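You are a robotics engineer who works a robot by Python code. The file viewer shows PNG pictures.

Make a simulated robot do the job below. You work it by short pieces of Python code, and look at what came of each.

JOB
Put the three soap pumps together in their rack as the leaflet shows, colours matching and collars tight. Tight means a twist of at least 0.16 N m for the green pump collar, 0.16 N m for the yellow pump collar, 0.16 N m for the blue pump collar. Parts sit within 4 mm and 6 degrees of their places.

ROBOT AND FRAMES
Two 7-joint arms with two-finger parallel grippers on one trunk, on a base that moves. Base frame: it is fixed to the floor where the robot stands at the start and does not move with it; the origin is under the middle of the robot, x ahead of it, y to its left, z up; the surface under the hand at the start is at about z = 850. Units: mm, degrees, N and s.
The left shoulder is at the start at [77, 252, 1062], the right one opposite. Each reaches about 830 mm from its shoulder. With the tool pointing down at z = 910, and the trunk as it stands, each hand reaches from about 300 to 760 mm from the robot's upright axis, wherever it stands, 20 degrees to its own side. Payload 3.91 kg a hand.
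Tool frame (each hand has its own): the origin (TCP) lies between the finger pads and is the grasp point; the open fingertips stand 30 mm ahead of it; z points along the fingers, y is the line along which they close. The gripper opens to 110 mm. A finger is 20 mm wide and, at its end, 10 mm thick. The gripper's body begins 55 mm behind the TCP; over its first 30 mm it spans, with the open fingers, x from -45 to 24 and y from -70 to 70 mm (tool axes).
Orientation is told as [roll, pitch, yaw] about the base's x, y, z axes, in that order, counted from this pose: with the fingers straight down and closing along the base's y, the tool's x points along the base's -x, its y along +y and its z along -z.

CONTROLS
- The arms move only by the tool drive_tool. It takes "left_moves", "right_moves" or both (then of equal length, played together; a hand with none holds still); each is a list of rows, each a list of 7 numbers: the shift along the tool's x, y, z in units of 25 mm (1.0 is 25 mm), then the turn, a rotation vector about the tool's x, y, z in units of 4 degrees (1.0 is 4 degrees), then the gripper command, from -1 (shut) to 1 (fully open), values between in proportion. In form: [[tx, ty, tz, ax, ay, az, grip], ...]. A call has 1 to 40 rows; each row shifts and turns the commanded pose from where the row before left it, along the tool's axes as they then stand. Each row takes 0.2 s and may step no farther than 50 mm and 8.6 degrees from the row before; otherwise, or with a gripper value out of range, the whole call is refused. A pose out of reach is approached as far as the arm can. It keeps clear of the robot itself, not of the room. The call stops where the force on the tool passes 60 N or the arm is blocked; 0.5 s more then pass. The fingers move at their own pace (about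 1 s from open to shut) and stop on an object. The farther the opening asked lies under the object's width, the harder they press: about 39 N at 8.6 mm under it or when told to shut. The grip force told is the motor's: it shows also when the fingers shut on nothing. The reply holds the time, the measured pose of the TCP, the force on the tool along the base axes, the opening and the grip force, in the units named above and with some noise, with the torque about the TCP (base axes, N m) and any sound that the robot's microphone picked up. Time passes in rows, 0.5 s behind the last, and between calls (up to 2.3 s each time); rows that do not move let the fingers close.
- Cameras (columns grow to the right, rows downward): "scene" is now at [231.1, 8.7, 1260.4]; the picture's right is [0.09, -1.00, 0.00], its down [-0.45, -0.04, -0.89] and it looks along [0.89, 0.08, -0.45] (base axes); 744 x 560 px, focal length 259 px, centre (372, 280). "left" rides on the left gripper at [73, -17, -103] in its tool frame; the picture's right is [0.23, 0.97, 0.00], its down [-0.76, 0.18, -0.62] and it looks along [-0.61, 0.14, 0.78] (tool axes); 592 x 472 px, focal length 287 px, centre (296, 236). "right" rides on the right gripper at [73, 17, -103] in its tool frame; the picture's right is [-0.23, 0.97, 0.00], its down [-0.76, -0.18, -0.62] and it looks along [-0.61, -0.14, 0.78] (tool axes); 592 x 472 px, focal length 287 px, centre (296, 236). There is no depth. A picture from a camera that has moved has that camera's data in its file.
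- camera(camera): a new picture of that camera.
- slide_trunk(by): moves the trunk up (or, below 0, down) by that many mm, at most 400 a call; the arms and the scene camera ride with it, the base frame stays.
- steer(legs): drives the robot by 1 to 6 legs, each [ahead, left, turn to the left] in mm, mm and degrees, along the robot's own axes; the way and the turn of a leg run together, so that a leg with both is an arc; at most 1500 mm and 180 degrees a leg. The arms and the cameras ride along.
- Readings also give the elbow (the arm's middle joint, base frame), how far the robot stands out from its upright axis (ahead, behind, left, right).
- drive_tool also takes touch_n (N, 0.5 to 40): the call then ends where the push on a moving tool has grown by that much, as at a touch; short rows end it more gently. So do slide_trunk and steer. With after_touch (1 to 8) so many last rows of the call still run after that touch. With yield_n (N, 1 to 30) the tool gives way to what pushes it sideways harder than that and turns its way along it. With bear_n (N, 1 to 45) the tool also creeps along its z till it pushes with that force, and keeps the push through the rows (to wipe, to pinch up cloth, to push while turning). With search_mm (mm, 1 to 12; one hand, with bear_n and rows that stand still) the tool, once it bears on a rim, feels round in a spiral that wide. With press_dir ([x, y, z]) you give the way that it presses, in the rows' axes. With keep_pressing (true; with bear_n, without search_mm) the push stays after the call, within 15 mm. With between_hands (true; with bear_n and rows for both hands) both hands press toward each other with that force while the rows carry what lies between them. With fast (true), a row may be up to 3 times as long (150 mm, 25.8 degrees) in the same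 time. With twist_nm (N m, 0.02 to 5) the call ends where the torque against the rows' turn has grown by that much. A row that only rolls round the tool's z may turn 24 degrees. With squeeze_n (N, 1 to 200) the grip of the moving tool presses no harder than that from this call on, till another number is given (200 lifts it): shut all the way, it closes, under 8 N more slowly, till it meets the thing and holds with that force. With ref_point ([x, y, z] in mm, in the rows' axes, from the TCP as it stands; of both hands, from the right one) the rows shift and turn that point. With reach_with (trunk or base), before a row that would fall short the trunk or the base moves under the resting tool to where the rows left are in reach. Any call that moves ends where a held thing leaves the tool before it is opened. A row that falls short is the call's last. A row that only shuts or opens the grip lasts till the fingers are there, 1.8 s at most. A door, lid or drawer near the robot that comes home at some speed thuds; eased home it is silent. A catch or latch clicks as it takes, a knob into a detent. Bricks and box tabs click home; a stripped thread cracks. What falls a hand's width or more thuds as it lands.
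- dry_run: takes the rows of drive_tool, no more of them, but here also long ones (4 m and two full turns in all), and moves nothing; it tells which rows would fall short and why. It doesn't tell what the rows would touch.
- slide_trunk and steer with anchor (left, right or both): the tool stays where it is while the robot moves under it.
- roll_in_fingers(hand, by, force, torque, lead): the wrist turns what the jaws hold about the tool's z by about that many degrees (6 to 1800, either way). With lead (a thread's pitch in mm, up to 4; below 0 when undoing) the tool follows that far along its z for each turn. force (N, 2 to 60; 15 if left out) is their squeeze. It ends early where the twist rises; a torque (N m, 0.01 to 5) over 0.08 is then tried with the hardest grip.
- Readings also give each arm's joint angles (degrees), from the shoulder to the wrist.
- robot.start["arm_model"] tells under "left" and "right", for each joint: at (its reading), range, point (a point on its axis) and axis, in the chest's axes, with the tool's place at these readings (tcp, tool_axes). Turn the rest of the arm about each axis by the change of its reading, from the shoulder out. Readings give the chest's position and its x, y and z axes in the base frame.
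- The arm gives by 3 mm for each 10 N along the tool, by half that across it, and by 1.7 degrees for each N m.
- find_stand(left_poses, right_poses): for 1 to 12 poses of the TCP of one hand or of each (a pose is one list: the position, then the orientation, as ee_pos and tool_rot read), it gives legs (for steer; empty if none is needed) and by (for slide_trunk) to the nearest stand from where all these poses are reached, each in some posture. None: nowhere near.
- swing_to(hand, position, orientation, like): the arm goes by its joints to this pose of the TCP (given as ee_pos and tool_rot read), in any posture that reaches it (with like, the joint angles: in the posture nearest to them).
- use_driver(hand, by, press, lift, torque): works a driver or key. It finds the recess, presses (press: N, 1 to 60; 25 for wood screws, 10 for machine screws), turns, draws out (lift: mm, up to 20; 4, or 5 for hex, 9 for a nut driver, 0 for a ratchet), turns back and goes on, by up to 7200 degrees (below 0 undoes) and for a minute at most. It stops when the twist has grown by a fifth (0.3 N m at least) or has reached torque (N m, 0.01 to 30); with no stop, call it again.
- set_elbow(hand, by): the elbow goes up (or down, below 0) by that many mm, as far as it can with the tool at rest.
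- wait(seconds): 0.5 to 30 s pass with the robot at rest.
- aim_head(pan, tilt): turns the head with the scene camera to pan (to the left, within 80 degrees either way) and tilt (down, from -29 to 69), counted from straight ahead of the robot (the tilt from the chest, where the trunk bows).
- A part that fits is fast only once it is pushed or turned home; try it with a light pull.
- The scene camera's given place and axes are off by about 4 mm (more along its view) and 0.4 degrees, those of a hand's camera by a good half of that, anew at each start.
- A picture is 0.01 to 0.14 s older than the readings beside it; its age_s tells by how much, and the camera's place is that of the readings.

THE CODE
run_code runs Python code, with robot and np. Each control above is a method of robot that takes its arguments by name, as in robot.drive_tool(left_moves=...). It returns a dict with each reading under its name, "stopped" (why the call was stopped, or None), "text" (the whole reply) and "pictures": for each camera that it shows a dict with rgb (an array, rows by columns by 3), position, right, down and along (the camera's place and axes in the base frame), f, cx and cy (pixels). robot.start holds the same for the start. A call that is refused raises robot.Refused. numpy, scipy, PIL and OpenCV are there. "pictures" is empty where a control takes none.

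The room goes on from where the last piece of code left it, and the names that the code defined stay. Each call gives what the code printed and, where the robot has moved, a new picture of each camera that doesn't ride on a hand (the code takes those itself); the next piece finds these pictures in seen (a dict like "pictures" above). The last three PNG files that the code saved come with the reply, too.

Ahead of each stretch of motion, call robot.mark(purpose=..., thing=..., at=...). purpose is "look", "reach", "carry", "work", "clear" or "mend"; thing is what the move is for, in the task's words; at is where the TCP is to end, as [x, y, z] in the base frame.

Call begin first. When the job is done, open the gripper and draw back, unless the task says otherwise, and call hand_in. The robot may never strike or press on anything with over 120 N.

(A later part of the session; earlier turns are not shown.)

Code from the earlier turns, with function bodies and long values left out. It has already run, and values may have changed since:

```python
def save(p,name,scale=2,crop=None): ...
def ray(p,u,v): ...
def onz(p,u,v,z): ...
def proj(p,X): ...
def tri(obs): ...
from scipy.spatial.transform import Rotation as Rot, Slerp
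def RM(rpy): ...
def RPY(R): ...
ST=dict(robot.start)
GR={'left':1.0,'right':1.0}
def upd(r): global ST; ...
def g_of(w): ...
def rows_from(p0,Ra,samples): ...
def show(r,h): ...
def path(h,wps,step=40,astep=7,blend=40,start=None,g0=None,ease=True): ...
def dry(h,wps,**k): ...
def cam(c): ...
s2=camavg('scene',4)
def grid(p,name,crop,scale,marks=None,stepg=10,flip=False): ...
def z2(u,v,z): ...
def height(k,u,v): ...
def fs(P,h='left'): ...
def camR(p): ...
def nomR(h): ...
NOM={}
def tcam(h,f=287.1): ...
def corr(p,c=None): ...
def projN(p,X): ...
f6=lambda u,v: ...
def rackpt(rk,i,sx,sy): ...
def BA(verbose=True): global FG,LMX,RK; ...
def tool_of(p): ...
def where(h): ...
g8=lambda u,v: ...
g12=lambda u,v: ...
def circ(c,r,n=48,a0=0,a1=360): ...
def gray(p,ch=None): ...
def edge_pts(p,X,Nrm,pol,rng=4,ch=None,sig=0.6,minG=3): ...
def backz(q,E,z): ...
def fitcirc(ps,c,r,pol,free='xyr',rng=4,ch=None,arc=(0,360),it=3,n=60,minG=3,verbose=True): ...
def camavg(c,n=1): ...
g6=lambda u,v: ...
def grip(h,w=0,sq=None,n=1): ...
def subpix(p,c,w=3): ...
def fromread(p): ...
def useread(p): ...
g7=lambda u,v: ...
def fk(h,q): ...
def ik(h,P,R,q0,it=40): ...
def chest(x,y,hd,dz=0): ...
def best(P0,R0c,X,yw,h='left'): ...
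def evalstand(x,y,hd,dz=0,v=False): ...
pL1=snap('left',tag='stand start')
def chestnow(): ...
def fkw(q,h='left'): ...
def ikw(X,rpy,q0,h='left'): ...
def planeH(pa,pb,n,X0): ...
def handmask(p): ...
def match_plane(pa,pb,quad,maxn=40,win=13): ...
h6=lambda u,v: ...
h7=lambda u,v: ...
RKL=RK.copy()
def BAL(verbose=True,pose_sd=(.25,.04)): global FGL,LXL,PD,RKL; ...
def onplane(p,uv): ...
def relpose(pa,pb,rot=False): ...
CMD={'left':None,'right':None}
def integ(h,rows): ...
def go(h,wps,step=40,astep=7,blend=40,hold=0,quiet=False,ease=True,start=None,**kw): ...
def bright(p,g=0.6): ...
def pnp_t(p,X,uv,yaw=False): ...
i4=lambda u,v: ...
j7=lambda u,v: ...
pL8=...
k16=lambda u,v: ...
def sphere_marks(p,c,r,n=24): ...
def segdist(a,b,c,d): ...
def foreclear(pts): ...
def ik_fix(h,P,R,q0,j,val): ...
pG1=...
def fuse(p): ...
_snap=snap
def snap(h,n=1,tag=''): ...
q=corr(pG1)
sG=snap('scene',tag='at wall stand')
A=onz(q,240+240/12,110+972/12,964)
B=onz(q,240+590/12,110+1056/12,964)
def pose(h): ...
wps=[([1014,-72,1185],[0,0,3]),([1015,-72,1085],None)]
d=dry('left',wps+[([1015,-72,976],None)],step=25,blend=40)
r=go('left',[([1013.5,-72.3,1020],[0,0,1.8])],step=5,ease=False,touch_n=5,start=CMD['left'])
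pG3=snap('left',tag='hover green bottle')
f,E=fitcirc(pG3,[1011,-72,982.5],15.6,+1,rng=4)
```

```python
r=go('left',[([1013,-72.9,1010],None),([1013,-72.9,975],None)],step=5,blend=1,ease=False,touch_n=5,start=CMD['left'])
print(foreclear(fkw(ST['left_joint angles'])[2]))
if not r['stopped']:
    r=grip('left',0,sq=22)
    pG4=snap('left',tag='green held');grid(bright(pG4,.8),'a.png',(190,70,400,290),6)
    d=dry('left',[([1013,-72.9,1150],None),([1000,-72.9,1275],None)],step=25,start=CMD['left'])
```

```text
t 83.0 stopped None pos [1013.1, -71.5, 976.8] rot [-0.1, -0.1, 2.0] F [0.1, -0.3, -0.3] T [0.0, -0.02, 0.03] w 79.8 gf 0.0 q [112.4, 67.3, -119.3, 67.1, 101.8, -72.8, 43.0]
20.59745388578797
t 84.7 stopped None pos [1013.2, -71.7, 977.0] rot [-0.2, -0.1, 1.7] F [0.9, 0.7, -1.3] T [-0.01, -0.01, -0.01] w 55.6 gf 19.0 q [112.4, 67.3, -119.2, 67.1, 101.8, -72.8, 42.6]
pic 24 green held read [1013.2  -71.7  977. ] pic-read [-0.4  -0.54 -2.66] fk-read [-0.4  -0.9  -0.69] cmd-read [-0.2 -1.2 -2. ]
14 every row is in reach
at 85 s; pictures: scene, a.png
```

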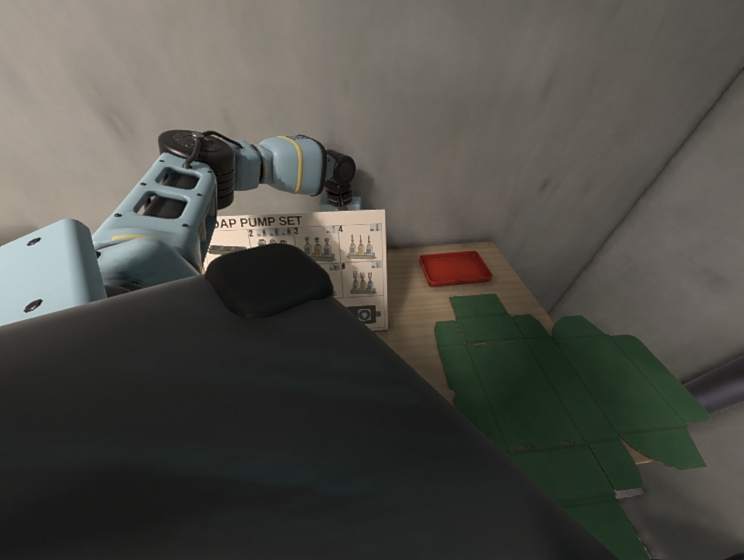

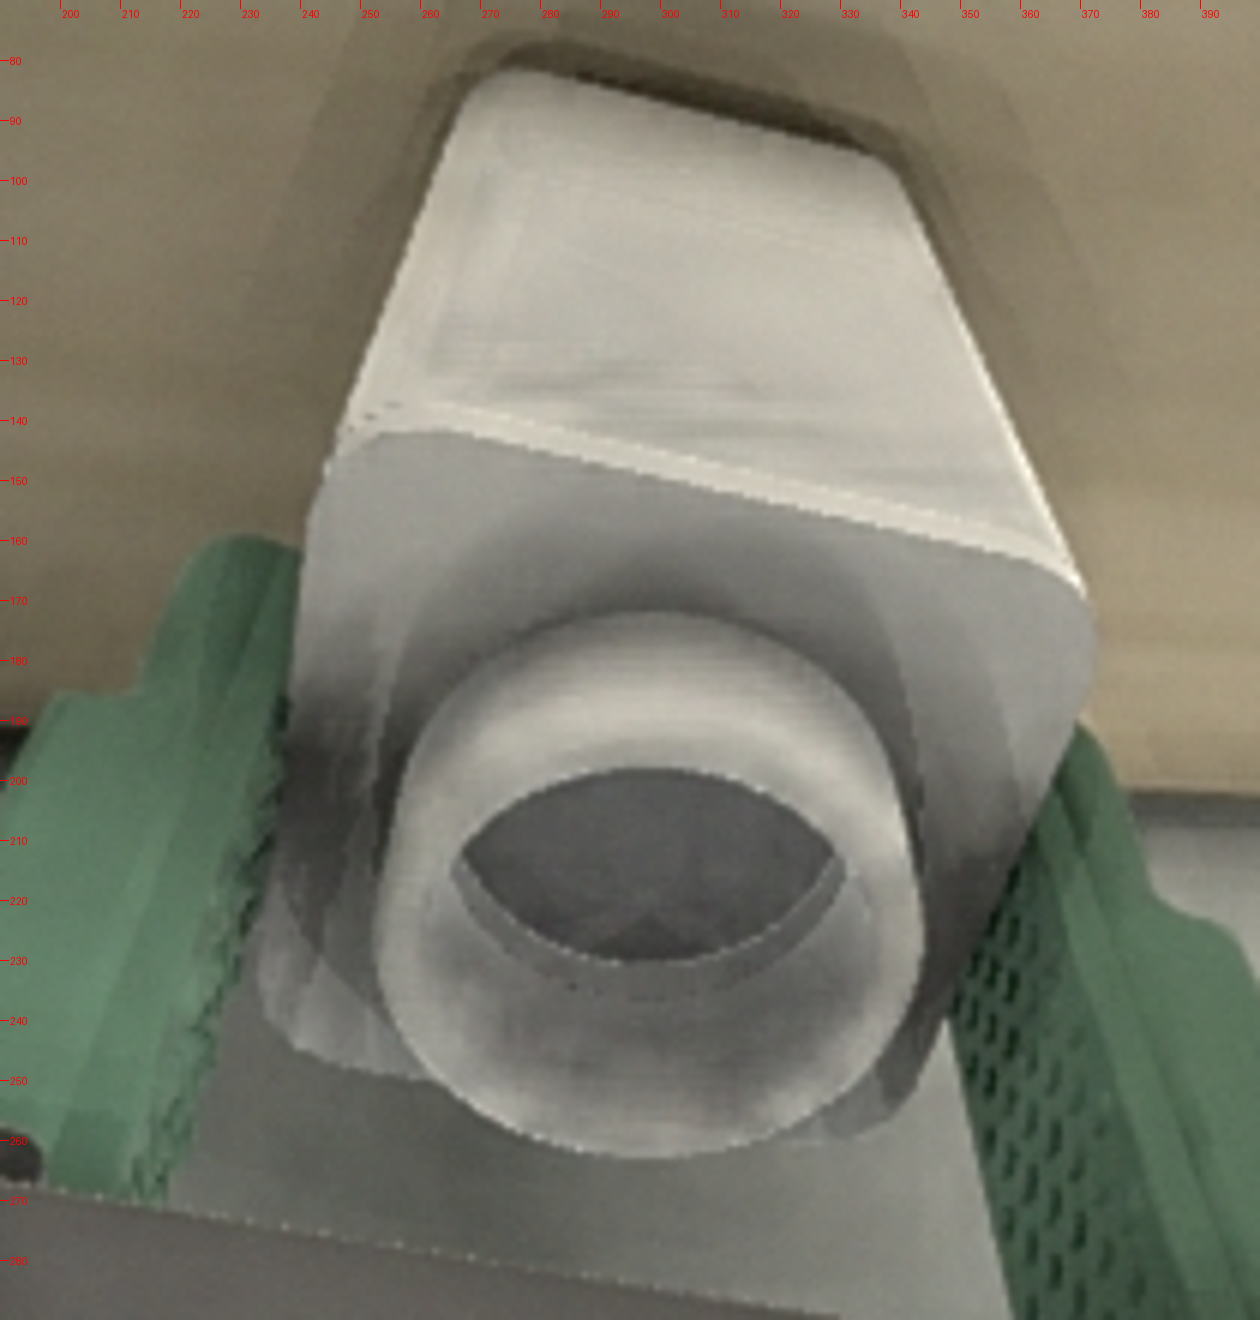

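```python
robot.mark(purpose='carry',thing='green bottle',at=[499.5,-78.7,980])
r=go('left',[([1013,-72.9,1150],None),([1000,-72.9,1275],None)],step=25,start=CMD['left'],hold=1)
if not r['stopped'] and r['left_ee_pos'][2]>1268 and abs(r['left_width']-55.6)<1:
    r=upd(robot.steer(legs=[[-278,50,0]]));print(r['text']);CMD['left']=pose('left')
    p=snap('left',tag='back at stand');save(p,'a.png',2)
```

```text
t 87.8 stopped None pos [997.9, -73.7, 1276.0] rot [-0.2, -0.1, 1.7] F [-0.3, -0.4, -1.1] T [-0.01, -0.01, 0.02] w 55.3 gf 23.0 q [141.0, 59.7, -111.7, 56.2, 98.9, -110.6, 40.0]
time: 90.2
left_ee_pos: [830.0, 159.3, 1275.8]
left_tool_rot: [-0.2, -0.2, 1.8]
left_contact_force: [-1.3, 0.6, -0.6]
left_torque: [0.0, 0.01, 0.01]
left_width: 55.3
left_grasp_force: 23.1
left_joint angles: [141.1, 59.7, -111.8, 56.2, 98.9, -110.6, 40.0]
left_elbow: [587.9, 315.3, 1354.9]
right_ee_pos: [77.0, -438.0, 1256.3]
right_tool_rot: [-0.1, -0.2, -43.5]
right_contact_force: [-0.5, -0.2, 0.2]
right_torque: [0.0, 0.0, 0.03]
right_width: 71.3
right_grasp_force: 0.1
right_joint angles: [132.5, 72.4, -86.3, 116.2, -65.9, 114.5, -131.1]
right_elbow: [-197.5, -439.3, 1306.6]
trunk travel left (down, up): [-494.0, 20.0]
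robot x, y, heading: [93.3, 55.3, -43.9]
stands out: [514.0, 280.0, 639.0, 629.0]
chest position: [97.6, 57.5, 1244.9]
chest axes: [[0.7043, -0.6783, -0.2095], [0.6936, 0.7203, -0.0003], [0.1511, -0.1451, 0.9778]]
head pan, tilt: [48.0, 44.9]
stops so far: 1, the hardest at 65 N
pic 25 back at stand read [ 830.   159.3 1275.8] pic-read [0.08 0.11 0.1 ] fk-read [1.49 0.1  0.69] cmd-read [0.52 0.07 0.26]
at 90 s; pictures: scene, a.png
```

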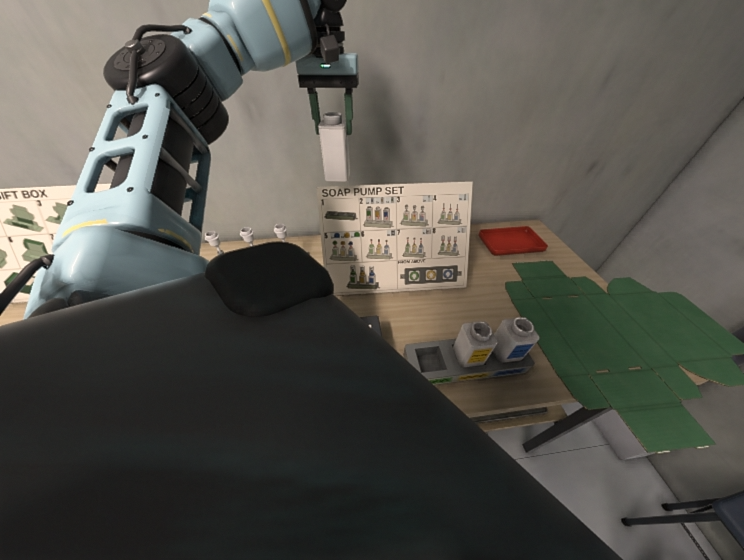

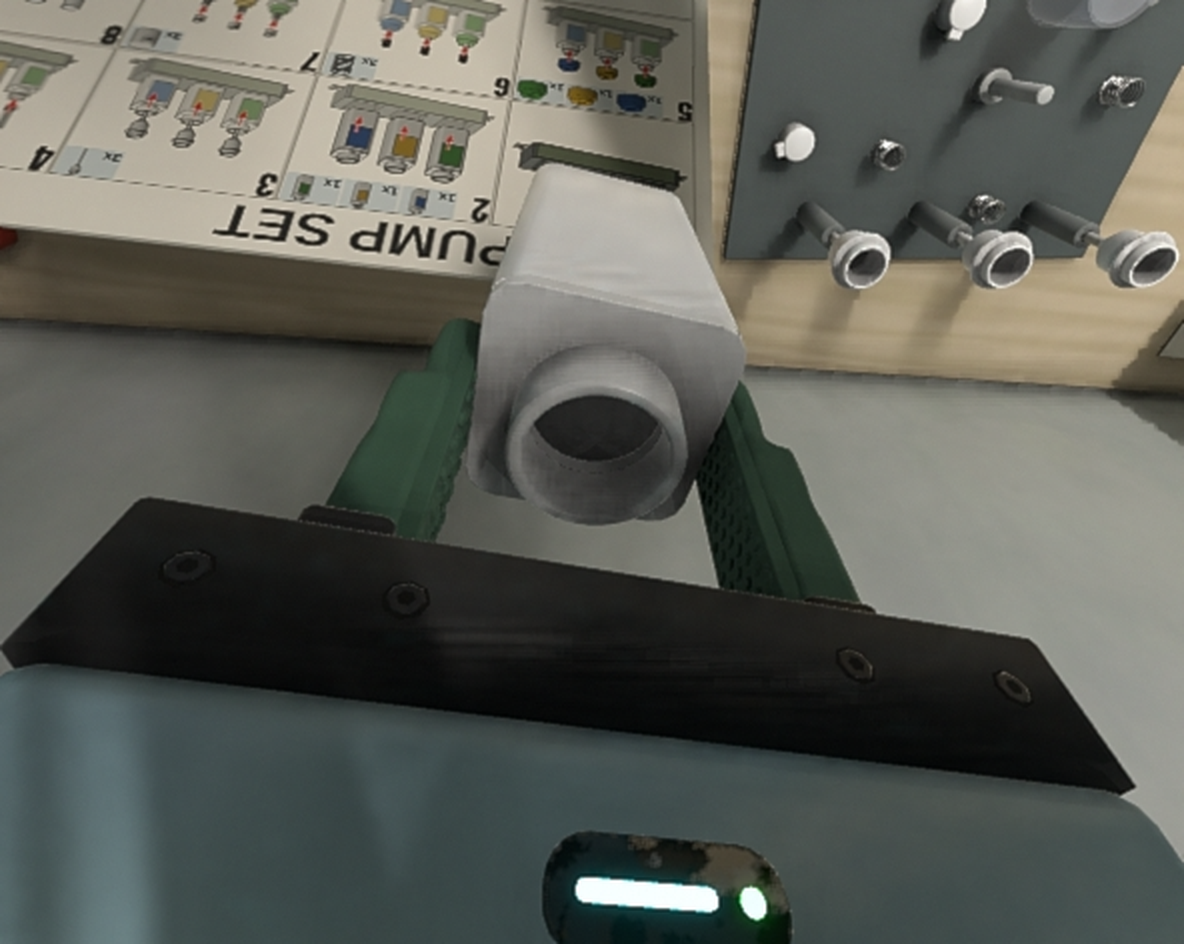

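```python
pM1=p
Gp=rackpt(RKL,0,0,0)+[0.6,0,0];print(Gp)
yawG=RKL[2]+90
Rg=RM([0,0,yawG]);T=Gp-Rg@np.array([1.8,0,0])
wps=[([720,110,1245],[0,0,-70]),([590,10,1180],[0,0,-160]),([T[0],T[1],1110],[0,0,yawG-360+14]),([T[0],T[1],1023],Rg)]
d=dry('left',wps,step=30,astep=8,blend=60,start=CMD['left'])
if 'every row' in d['text']:
    r=go('left',wps,step=30,astep=8,blend=60,start=CMD['left'],hold=3)
    pG5=snap('left',tag='green over pocket');save(bright(pG5),'a.png',2.5)
```

```text
[500.08 -78.67 888.33]
36 every row is in reach
t 98.0 stopped None pos [498.8, -79.4, 1023.1] rot [0.1, -0.3, 101.2] F [0.0, -0.7, -1.0] T [-0.04, 0.02, 0.01] w 55.3 gf 23.0 q [109.1, 44.5, -104.1, 119.7, 90.2, -79.7, -140.3]
pic 26 green over pocket read [ 498.8  -79.4 1023.1] pic-read [ 0.43  0.17 -1.96] fk-read [ 0.27  0.73 -0.03] cmd-read [ 0.93  2.5  -0.1 ]
at 98 s; pictures: scene, a.png
```

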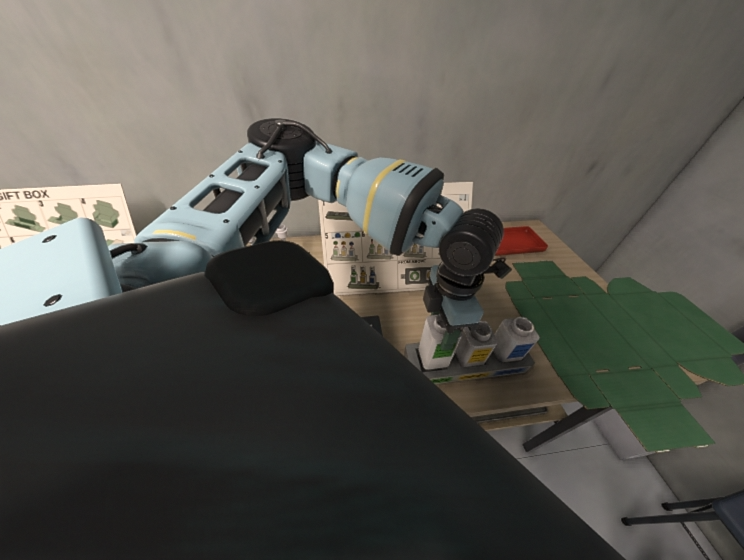

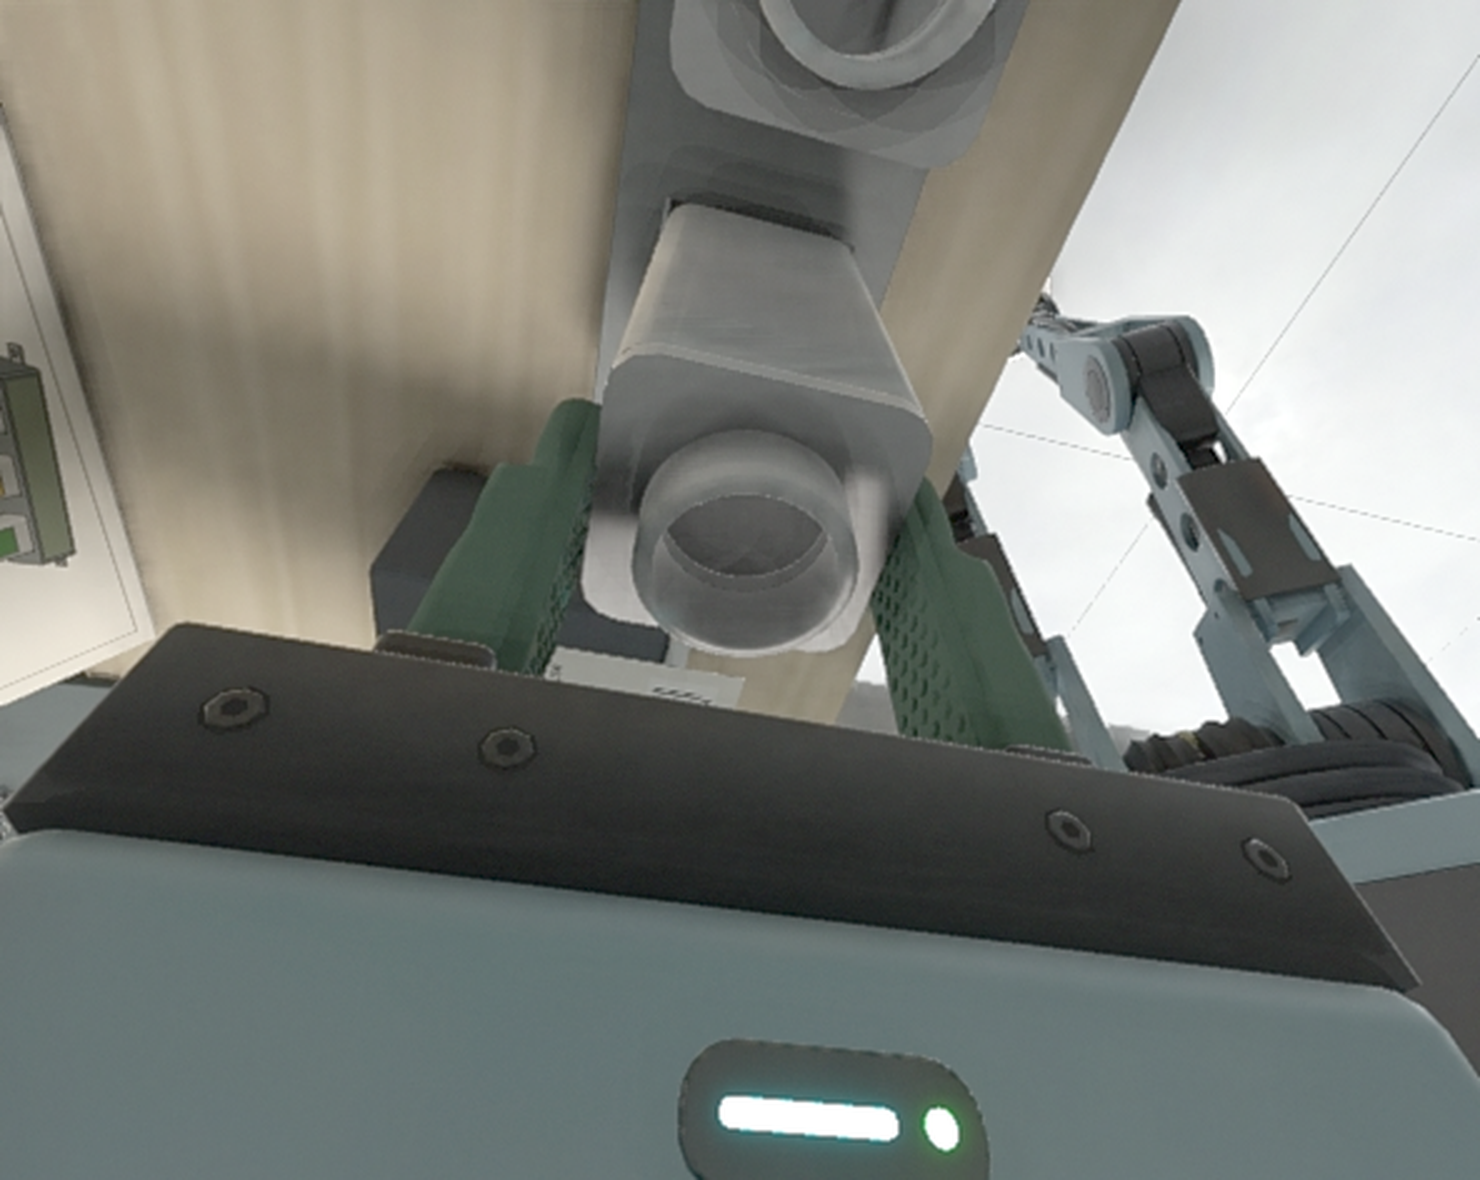

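```python
grid(bright(pG5),'a.png',(245,60,375,130),12)
grid(bright(pG4,.8),'b.png',(245,60,375,130),12)
```

```text
at 98 s; pictures: a.png, b.png
```

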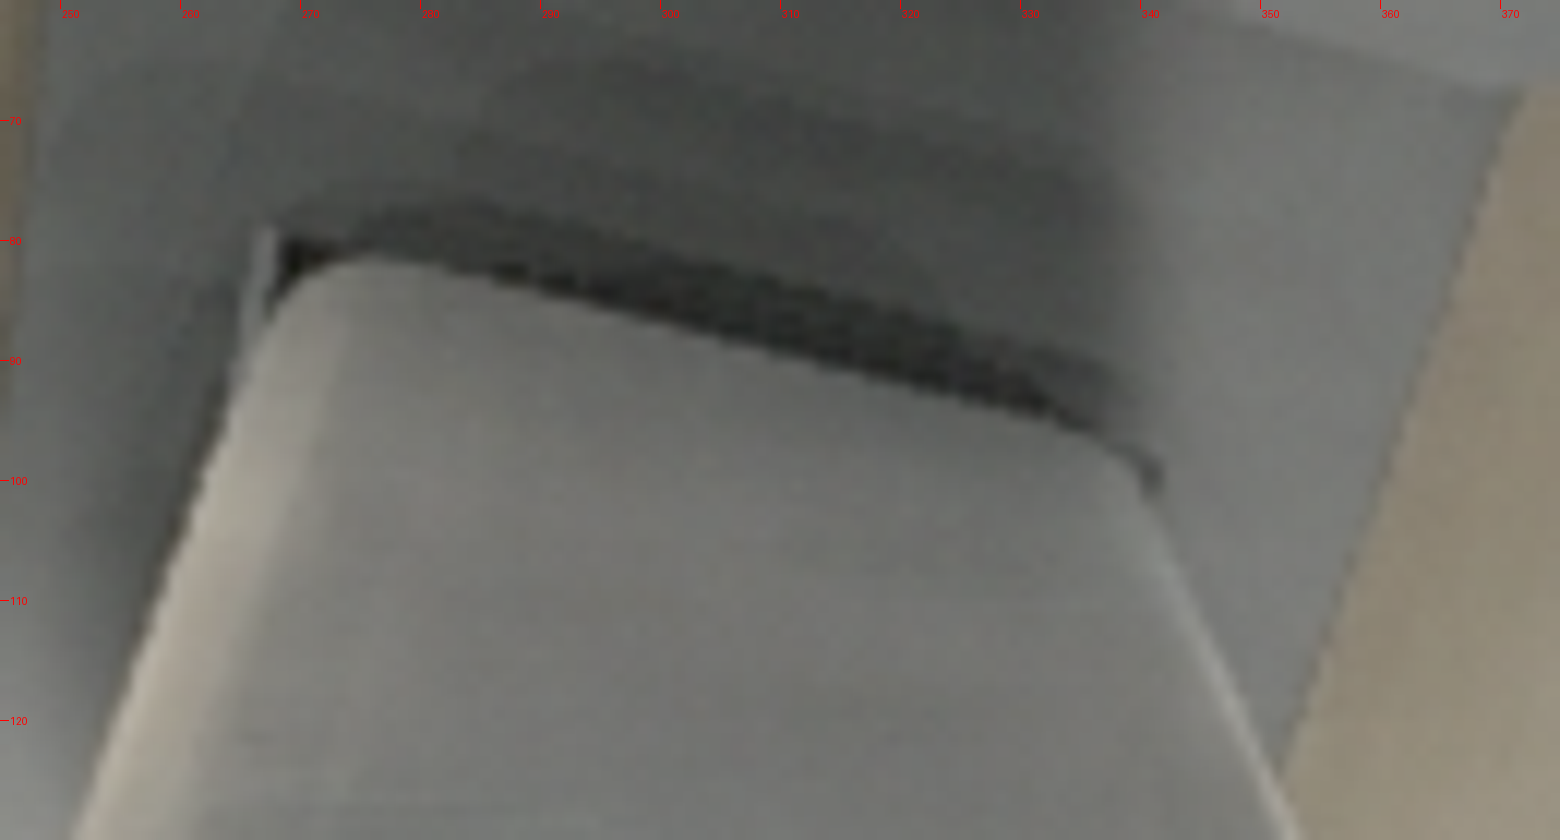

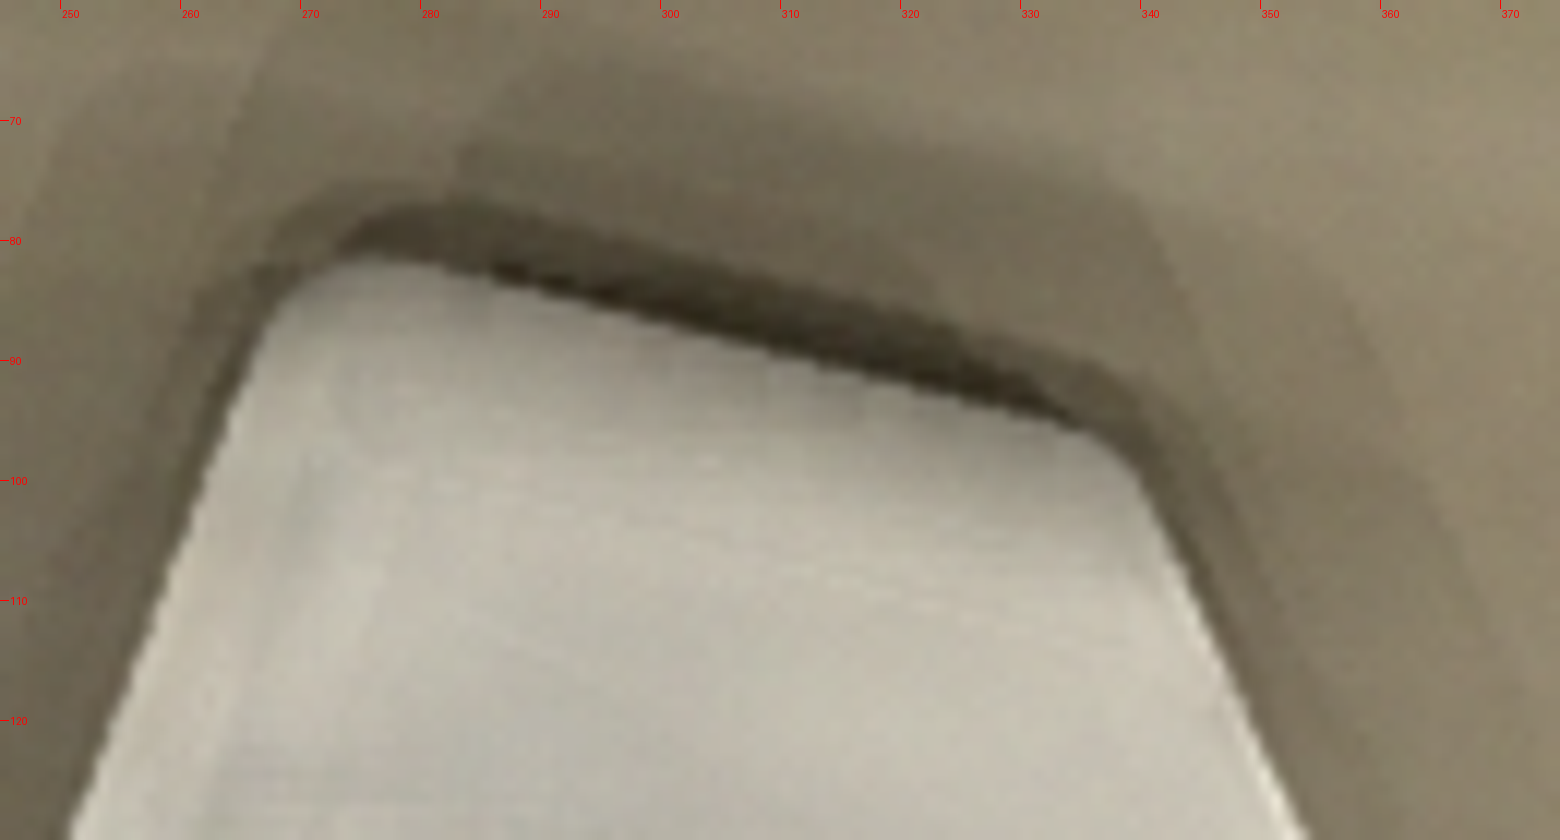

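```python
q=corr(pG5);m12=lambda u,v:(245+u/12,60+v/12)
pc=[onz(q,*m12(*c),888.8) for c in((257,225),(1167,464))];zb=pG5['tcp'][2]-(pG4['tcp'][2]-850)
be=[onz(q,*m12(*c),zb) for c in((600,309),(1000,408))]
Rh=RM([0,0,yawG]);tt=lambda X:Rh.T@(X-pG5['tcp'])
print(zb,[tt(x) for x in pc],[tt(x) for x in be])
axis_bottom=tt(pG5['tcp']+pG5['Rt'][:,2]*125.7);print('axis at bottom',axis_bottom)
dx=(tt(pc[0])[0]+tt(pc[1])[0])/2-0.8-(tt(be[0])[0]+tt(be[1])[0])/2;dy=(tt(pc[0])[1]+tt(pc[1])[1])/2-axis_bottom[1]
print(dx,dy)
def nudge_down(h,d,depth,touch=5,first=3,step=5,**kw):
    """shift by d (world) over the first mm of the way down, then on straight down with a touch guard"""
    a,R=CMD[h];d=np.array([d[0],d[1],0])
    smp=[(a+d*.6-[0,0,first*.25],R,GR[h]),(a+d-[0,0,first*.55],R,GR[h]),(a+d-[0,0,first],R,GR[h])]
    n=int(np.ceil((depth-first)/step))
    smp+=[(a+d-[0,0,first+(depth-first)*(i+1)/n],R,GR[h]) for i in range(n)]
    rows=rows_from(a,R,smp)
    r=upd(robot.drive_tool(**{h+'_moves':rows},touch_n=touch,**kw));integ(h,rows)
    if r['stopped']: CMD[h]=(np.array([CMD[h][0][0],CMD[h][0][1],pose(h)[0][2]]),CMD[h][1])
    show(r,h);return r
if np.hypot(dx,dy)<4:
    r=nudge_down('left',Rh@[dx,dy,0],48,first=4)
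    p=snap('left',tag='green in pocket');save(bright(p),'a.png',2)
```

```text
896.5512855849465 [array([ 27.33, -29.17, 133.63]), array([ 27.47,  28.73, 133.63])] [array([ 29.19,  -8.3 , 125.88]), array([ 29.58,  16.36, 125.88])]
axis at bottom [ -0.42   0.22 125.7 ]
-2.7827350573285017 -0.4406839556261045
t 101.0 stopped stopped in row 12 (left hand): the force on the tool changed by as much as was asked; the commanded pose now lies on the row's line, as far along as the tool got pos [501.3, -73.8, 982.2] rot [0.6, 0.1, 100.8] F [-1.0, -1.8, 1.1] T [-0.01, 0.09, -0.06] w 55.3 gf 22.8 q [106.2, 44.9, -107.5, 119.6, 85.5, -75.5, -140.5]
pic 27 green in pocket read [501.3 -73.8 982.2] pic-read [ 0.06 -1.1  -0.36] fk-read [-0.25  1.42  0.01] cmd-read [-1.66 -0.29 -0.12]
at 101 s; pictures: scene, a.png
```

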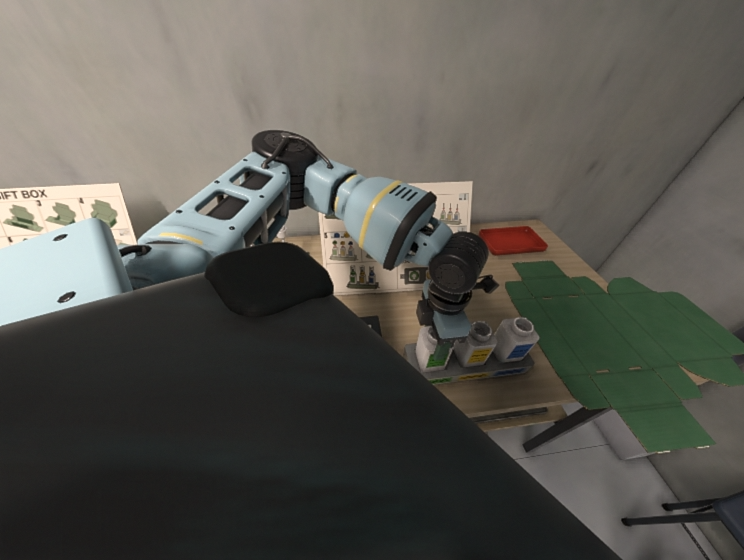

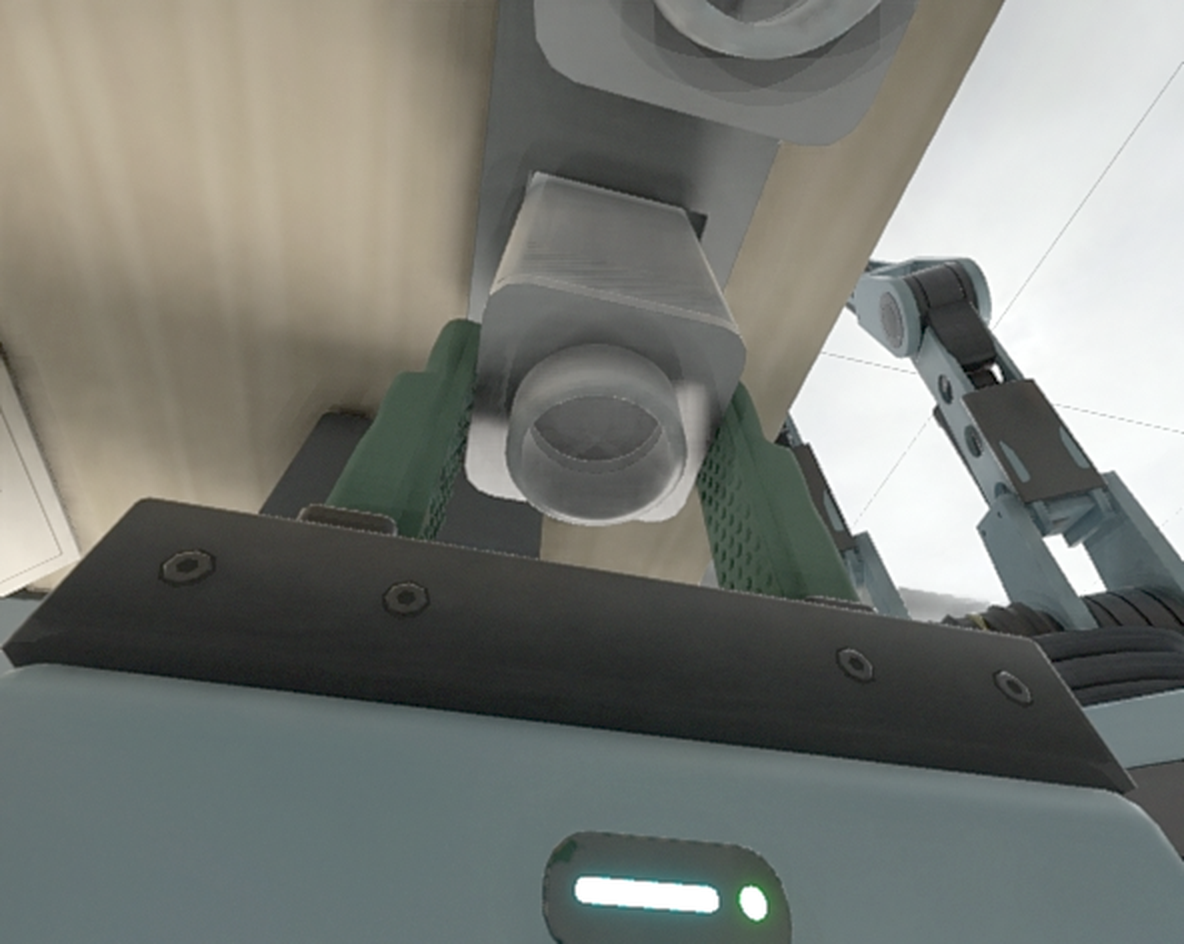

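```python
grid(pM1,'a.png',(380,0,592,160),8)
grid(bright(pL8,.8),'b.png',(185,0,285,55),14)
grid(pL1,'c.png',(420,0,592,190),8)
```

```text
at 101 s; pictures: a.png, b.png, c.png
```

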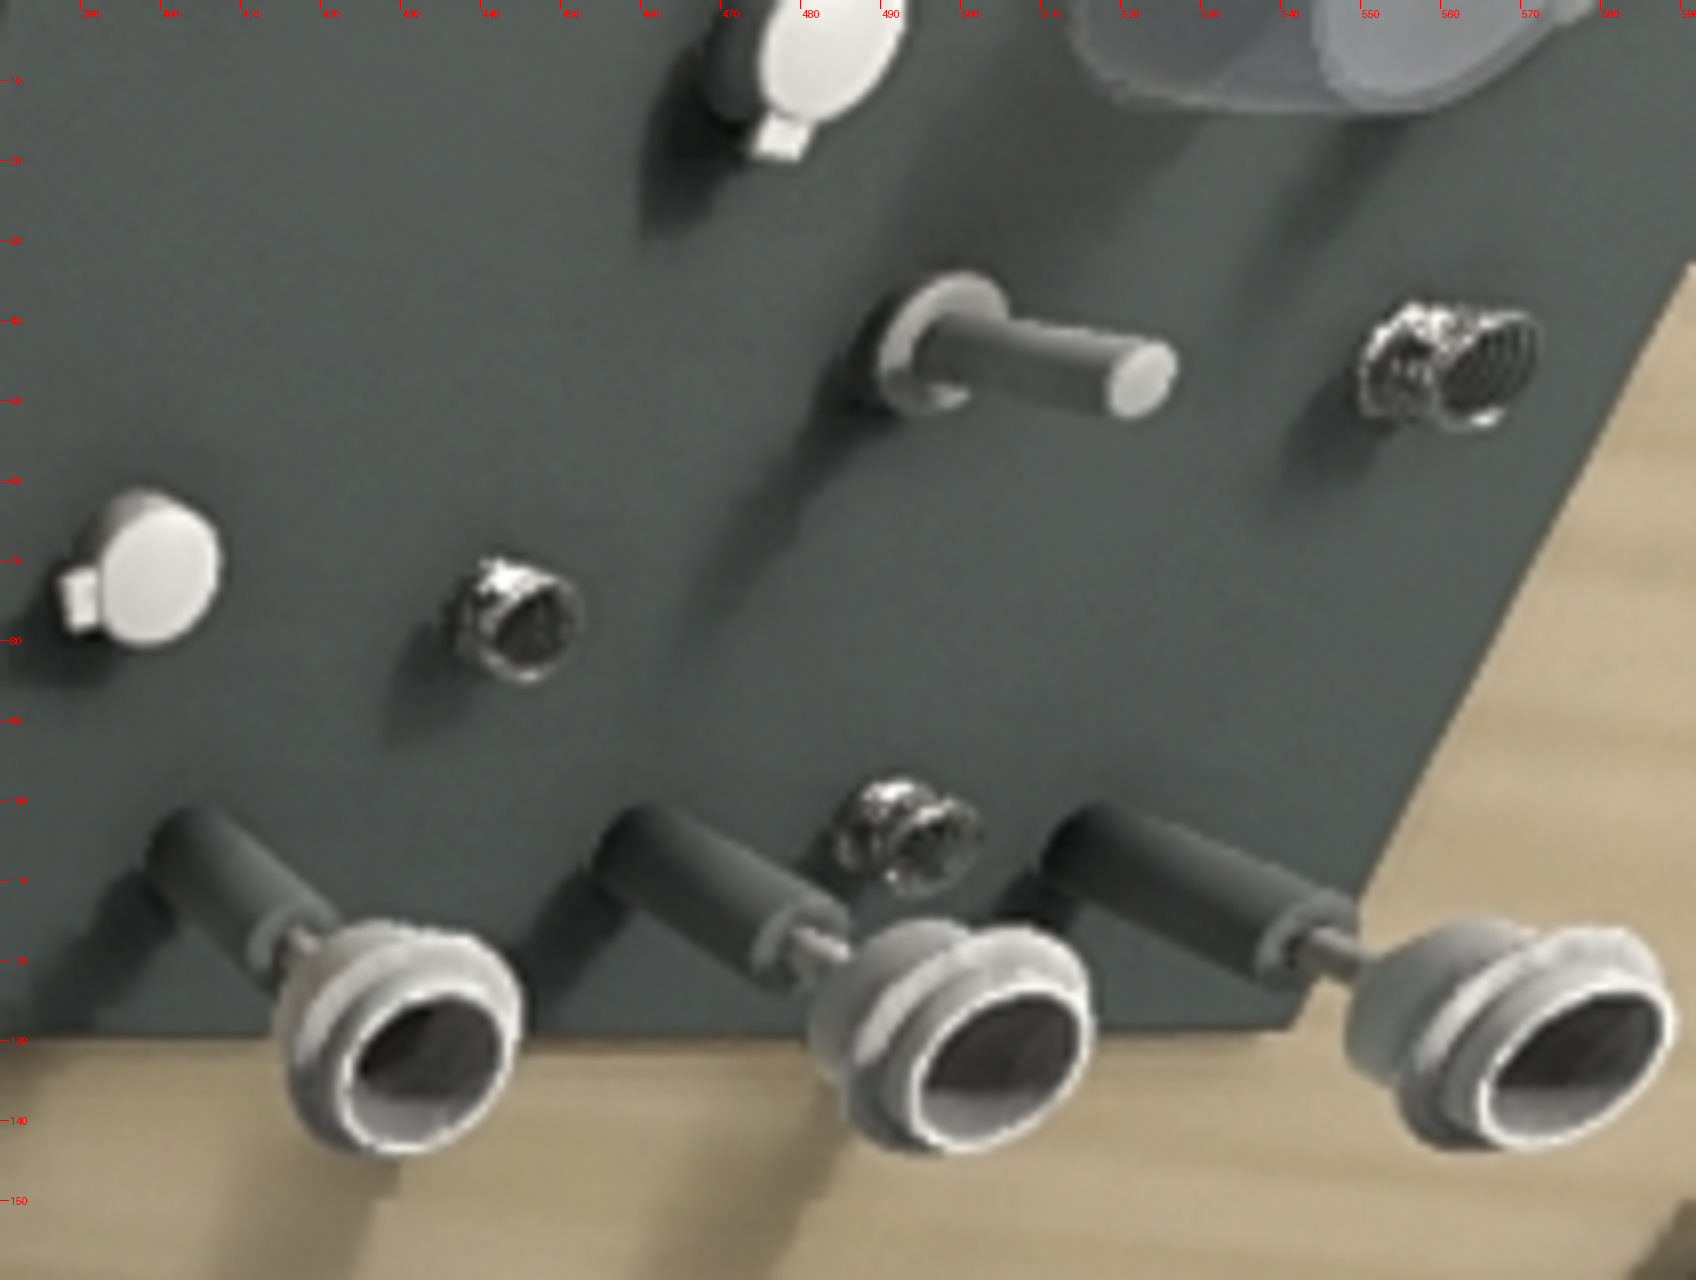

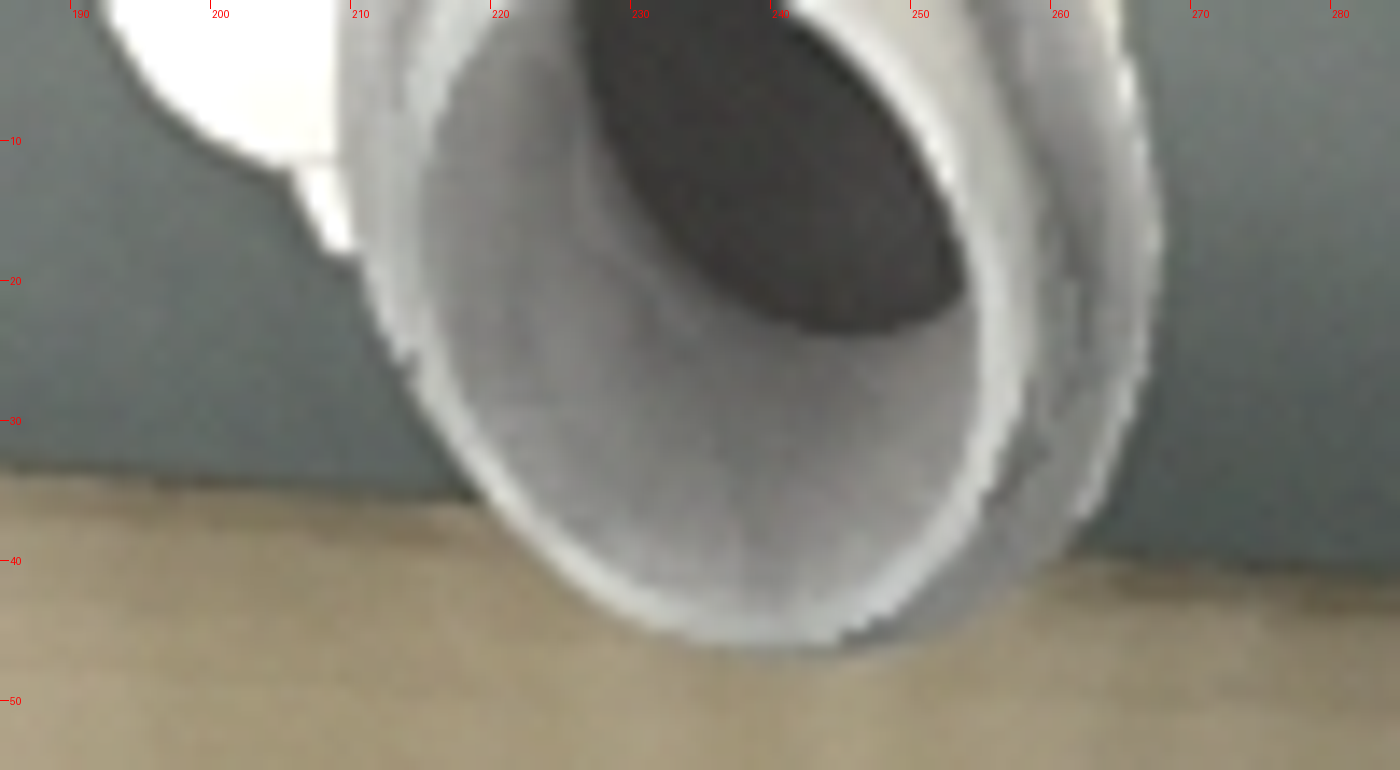

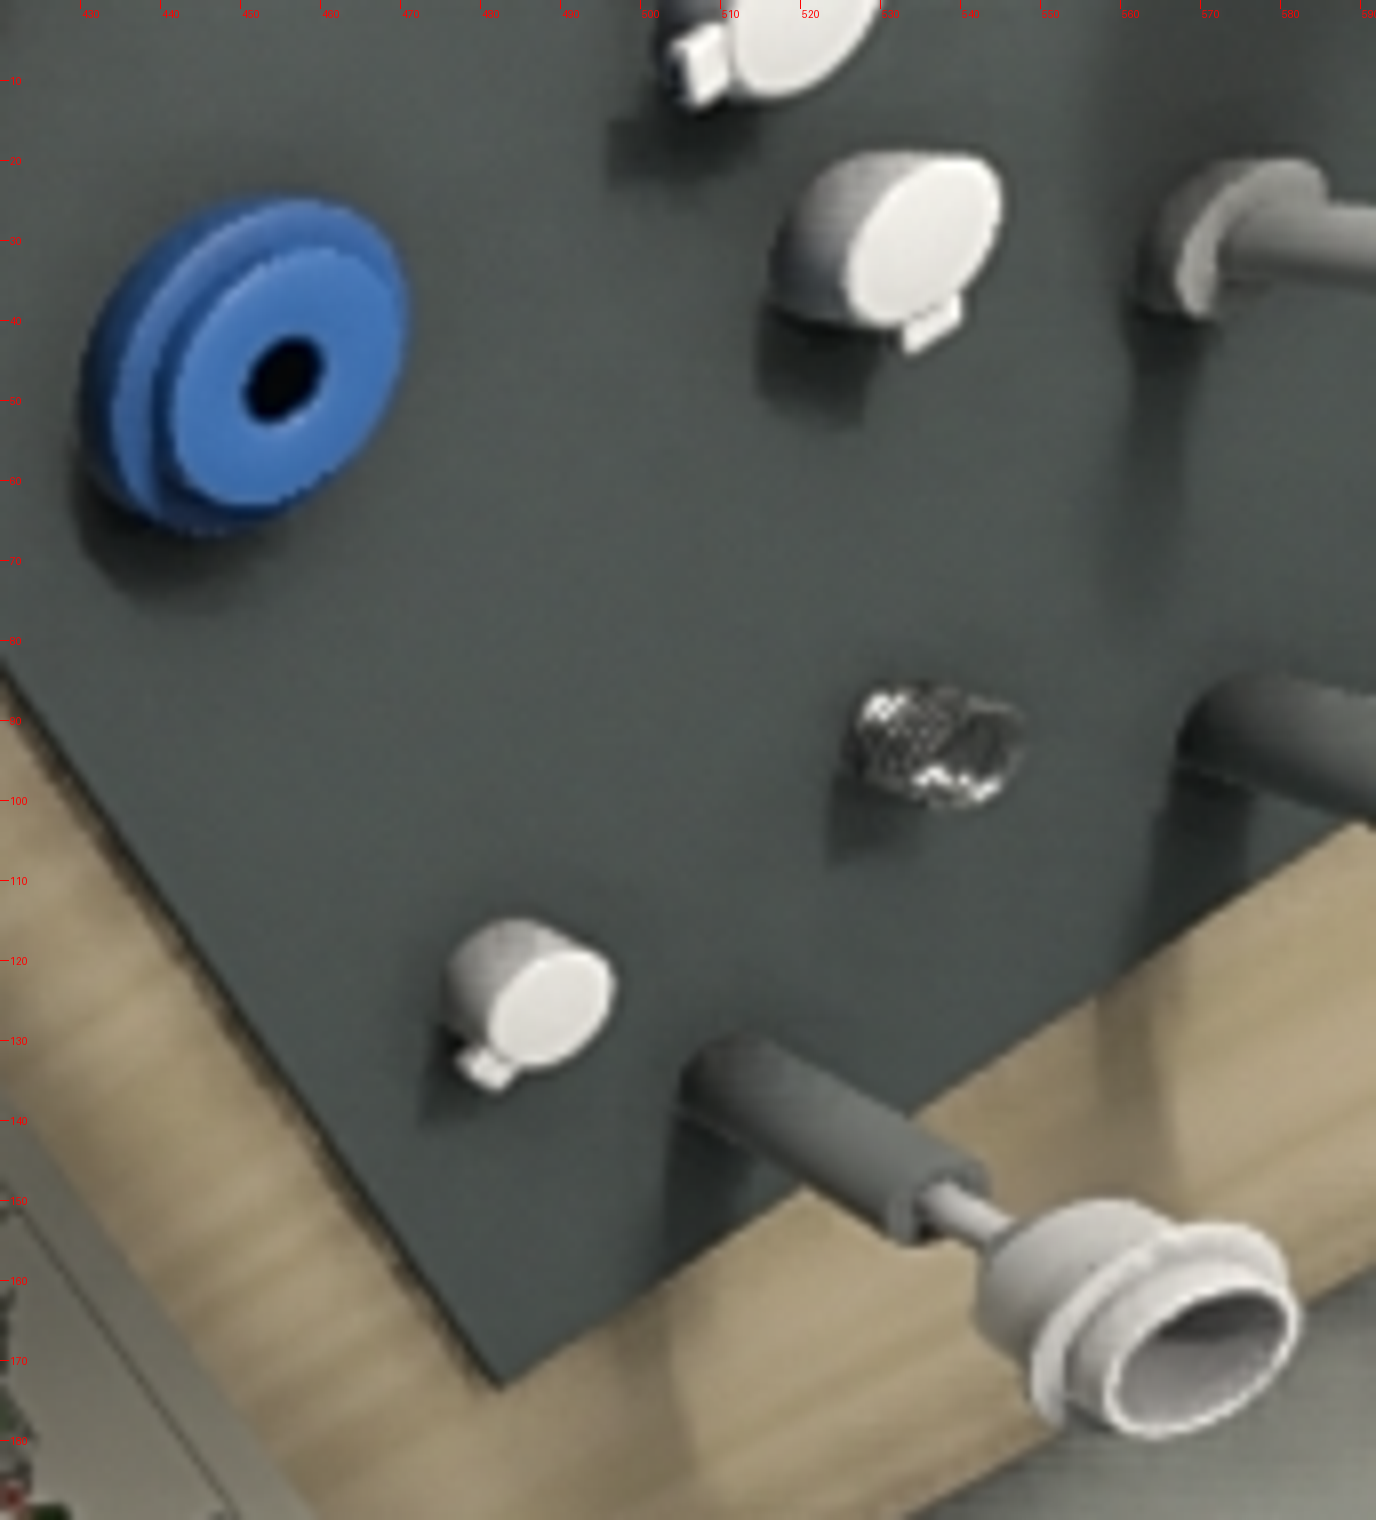

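```python
for p_ in (pL1,):
    print(p_.keys())
a8=lambda u,v:(380+u/8,v/8);c8=lambda u,v:(420+u/8,v/8);z9=lambda u,v:(285+u/9,190+v/9)
A,C,S2=corr(pM1),corr(pL1),corr(s2)
print('body3',tri([(A,*a8(426,1069)),(C,*c8(1201,1360)),(S2,*z9(1470,207))]))
print('body2',tri([(A,*a8(997,1067)),(S2,*z9(1163,157))]))
print('body1',tri([(A,*a8(1577,1066)),(S2,*z9(885,108))]))
print('head3',tri([(A,*a8(159,571)),(C,*c8(551,1008))]))
print('colB',tri([(C,*c8(284,379)),(S2,*z9(1280,860))]))
print('head2',tri([(C,*c8(924,240)),(S2,*z9(1057,690))]))
print('stem3',tri([(A,*a8(1141,379)),(S2,*z9(985,450))]))
print('spring3',tri([(A,*a8(535,630)),(C,*c8(975,750))]))
print('holder3 top',tri([(A,*a8(292,935)),(C,*c8(936,1197))]))
print('matcorner',tri([(C,*c8(500,1390)),(corr(pL8),762/2.5,104/2.5)]))
f,E=fitcirc([pM1,pL1,pL8],[850,358,993],13,+1,free='xyzr',rng=2.5)
f,E=fitcirc([pM1,pL1,pL8],f[:3],14.8,-1,free='xyzr',rng=2.5,arc=(100,260))
```

```text
dict_keys(['position', 'right', 'down', 'along', 'f', 'cx', 'cy', 'age_s', 'rgb', 'h', 'tag', 'w', 'ee', 'rot', 'q', 'pos0'])
body3 (array([839.28, 347.57, 993.61]), [array([-0.5,  0.2]), array([-0.1, -0.5]), array([-0.1, -0.2])])
body2 (array([814.18, 438.57, 993.35]), [array([-0.4, -0.1]), array([-0.1, -0.1])])
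body1 (array([789.14, 528.95, 994.87]), [array([-0.6, -0.1]), array([-0.1, -0.2])])
head3 (array([792.22, 309.43, 880.65]), [array([-0.1, -0. ]), array([ 0.1, -0.1])])
colB (array([653.87, 283.23, 888.41]), [array([-0.1,  0.1]), array([-0., -0.])])
head2 (array([689.58, 379.2 , 882.95]), [array([-0.5,  0.3]), array([-0.2, -0.1])])
stem3 (array([722.75, 433.6 , 929.32]), [array([-0.5, -0. ]), array([-0.2, -0.1])])
spring3 (array([782.58, 384.51, 879.79]), [array([0.1, 0. ]), array([-0.1,  0.1])])
holder3 top (array([836.61, 345.79, 929.39]), [array([0.3, 0.1]), array([-0.4,  0.1])])
matcorner (array([896.11, 295.82, 854.91]), [array([-0.1,  0.3]), array([-0.3, -0.6])])
circle [848.05 357.67 993.5   13.04] n [9, 9, 8] mad 0.307
circle [ 867.54  432.49 1201.68    0.  ] n [0, 0, 15] mad 0.0
at 101 s; pictures: none, as the robot has not moved
```

```python
a,R_=CMD['left']
wps=[([a[0],a[1],1075],None),([590,100,1105],[0,0,-165]),([730,310,1095],[0,0,-70],g_of(50)),([839.3,347.6,1075],[0,0,-35]),([839.3,347.6,1040],None)]
d=dry('left',wps,step=38,astep=8.3,blend=45,start=CMD['left'])
if 'every row' in d['text']:
    robot.mark(purpose='clear',thing='green bottle',at=[a[0],a[1],1075])
    grip('left',70,sq=200)
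    robot.mark(purpose='reach',thing='pump body for the blue bottle',at=[839.3,347.6,1015])
    r=go('left',wps,step=38,astep=8.3,blend=45,start=CMD['left'],hold=2)
    pB1=snap('left',tag='hover body3');save(pB1,'a.png',2.5)
```

```text
32 every row is in reach
t 101.6 stopped None pos [503.0, -71.8, 981.9] rot [0.0, 0.1, 100.8] F [0.1, 0.2, -0.5] T [0.0, -0.02, -0.04] w 70.3 gf 0.0 q [106.3, 45.0, -107.6, 119.9, 85.0, -75.7, -140.0]
t 108.5 stopped None pos [840.8, 346.1, 1039.5] rot [0.1, 0.1, -35.1] F [0.3, -0.3, 0.3] T [0.0, -0.05, -0.03] w 49.5 gf 0.0 q [110.9, 88.2, -101.0, 66.6, 91.1, -88.0, -12.8]
pic 28 hover body3 read [ 840.8  346.1 1039.5] pic-read [0.27 1.82 0.23] fk-read [ 0.13  1.43 -0.23] cmd-read [-1.5  1.5  0.5]
at 109 s; pictures: scene, a.png
```

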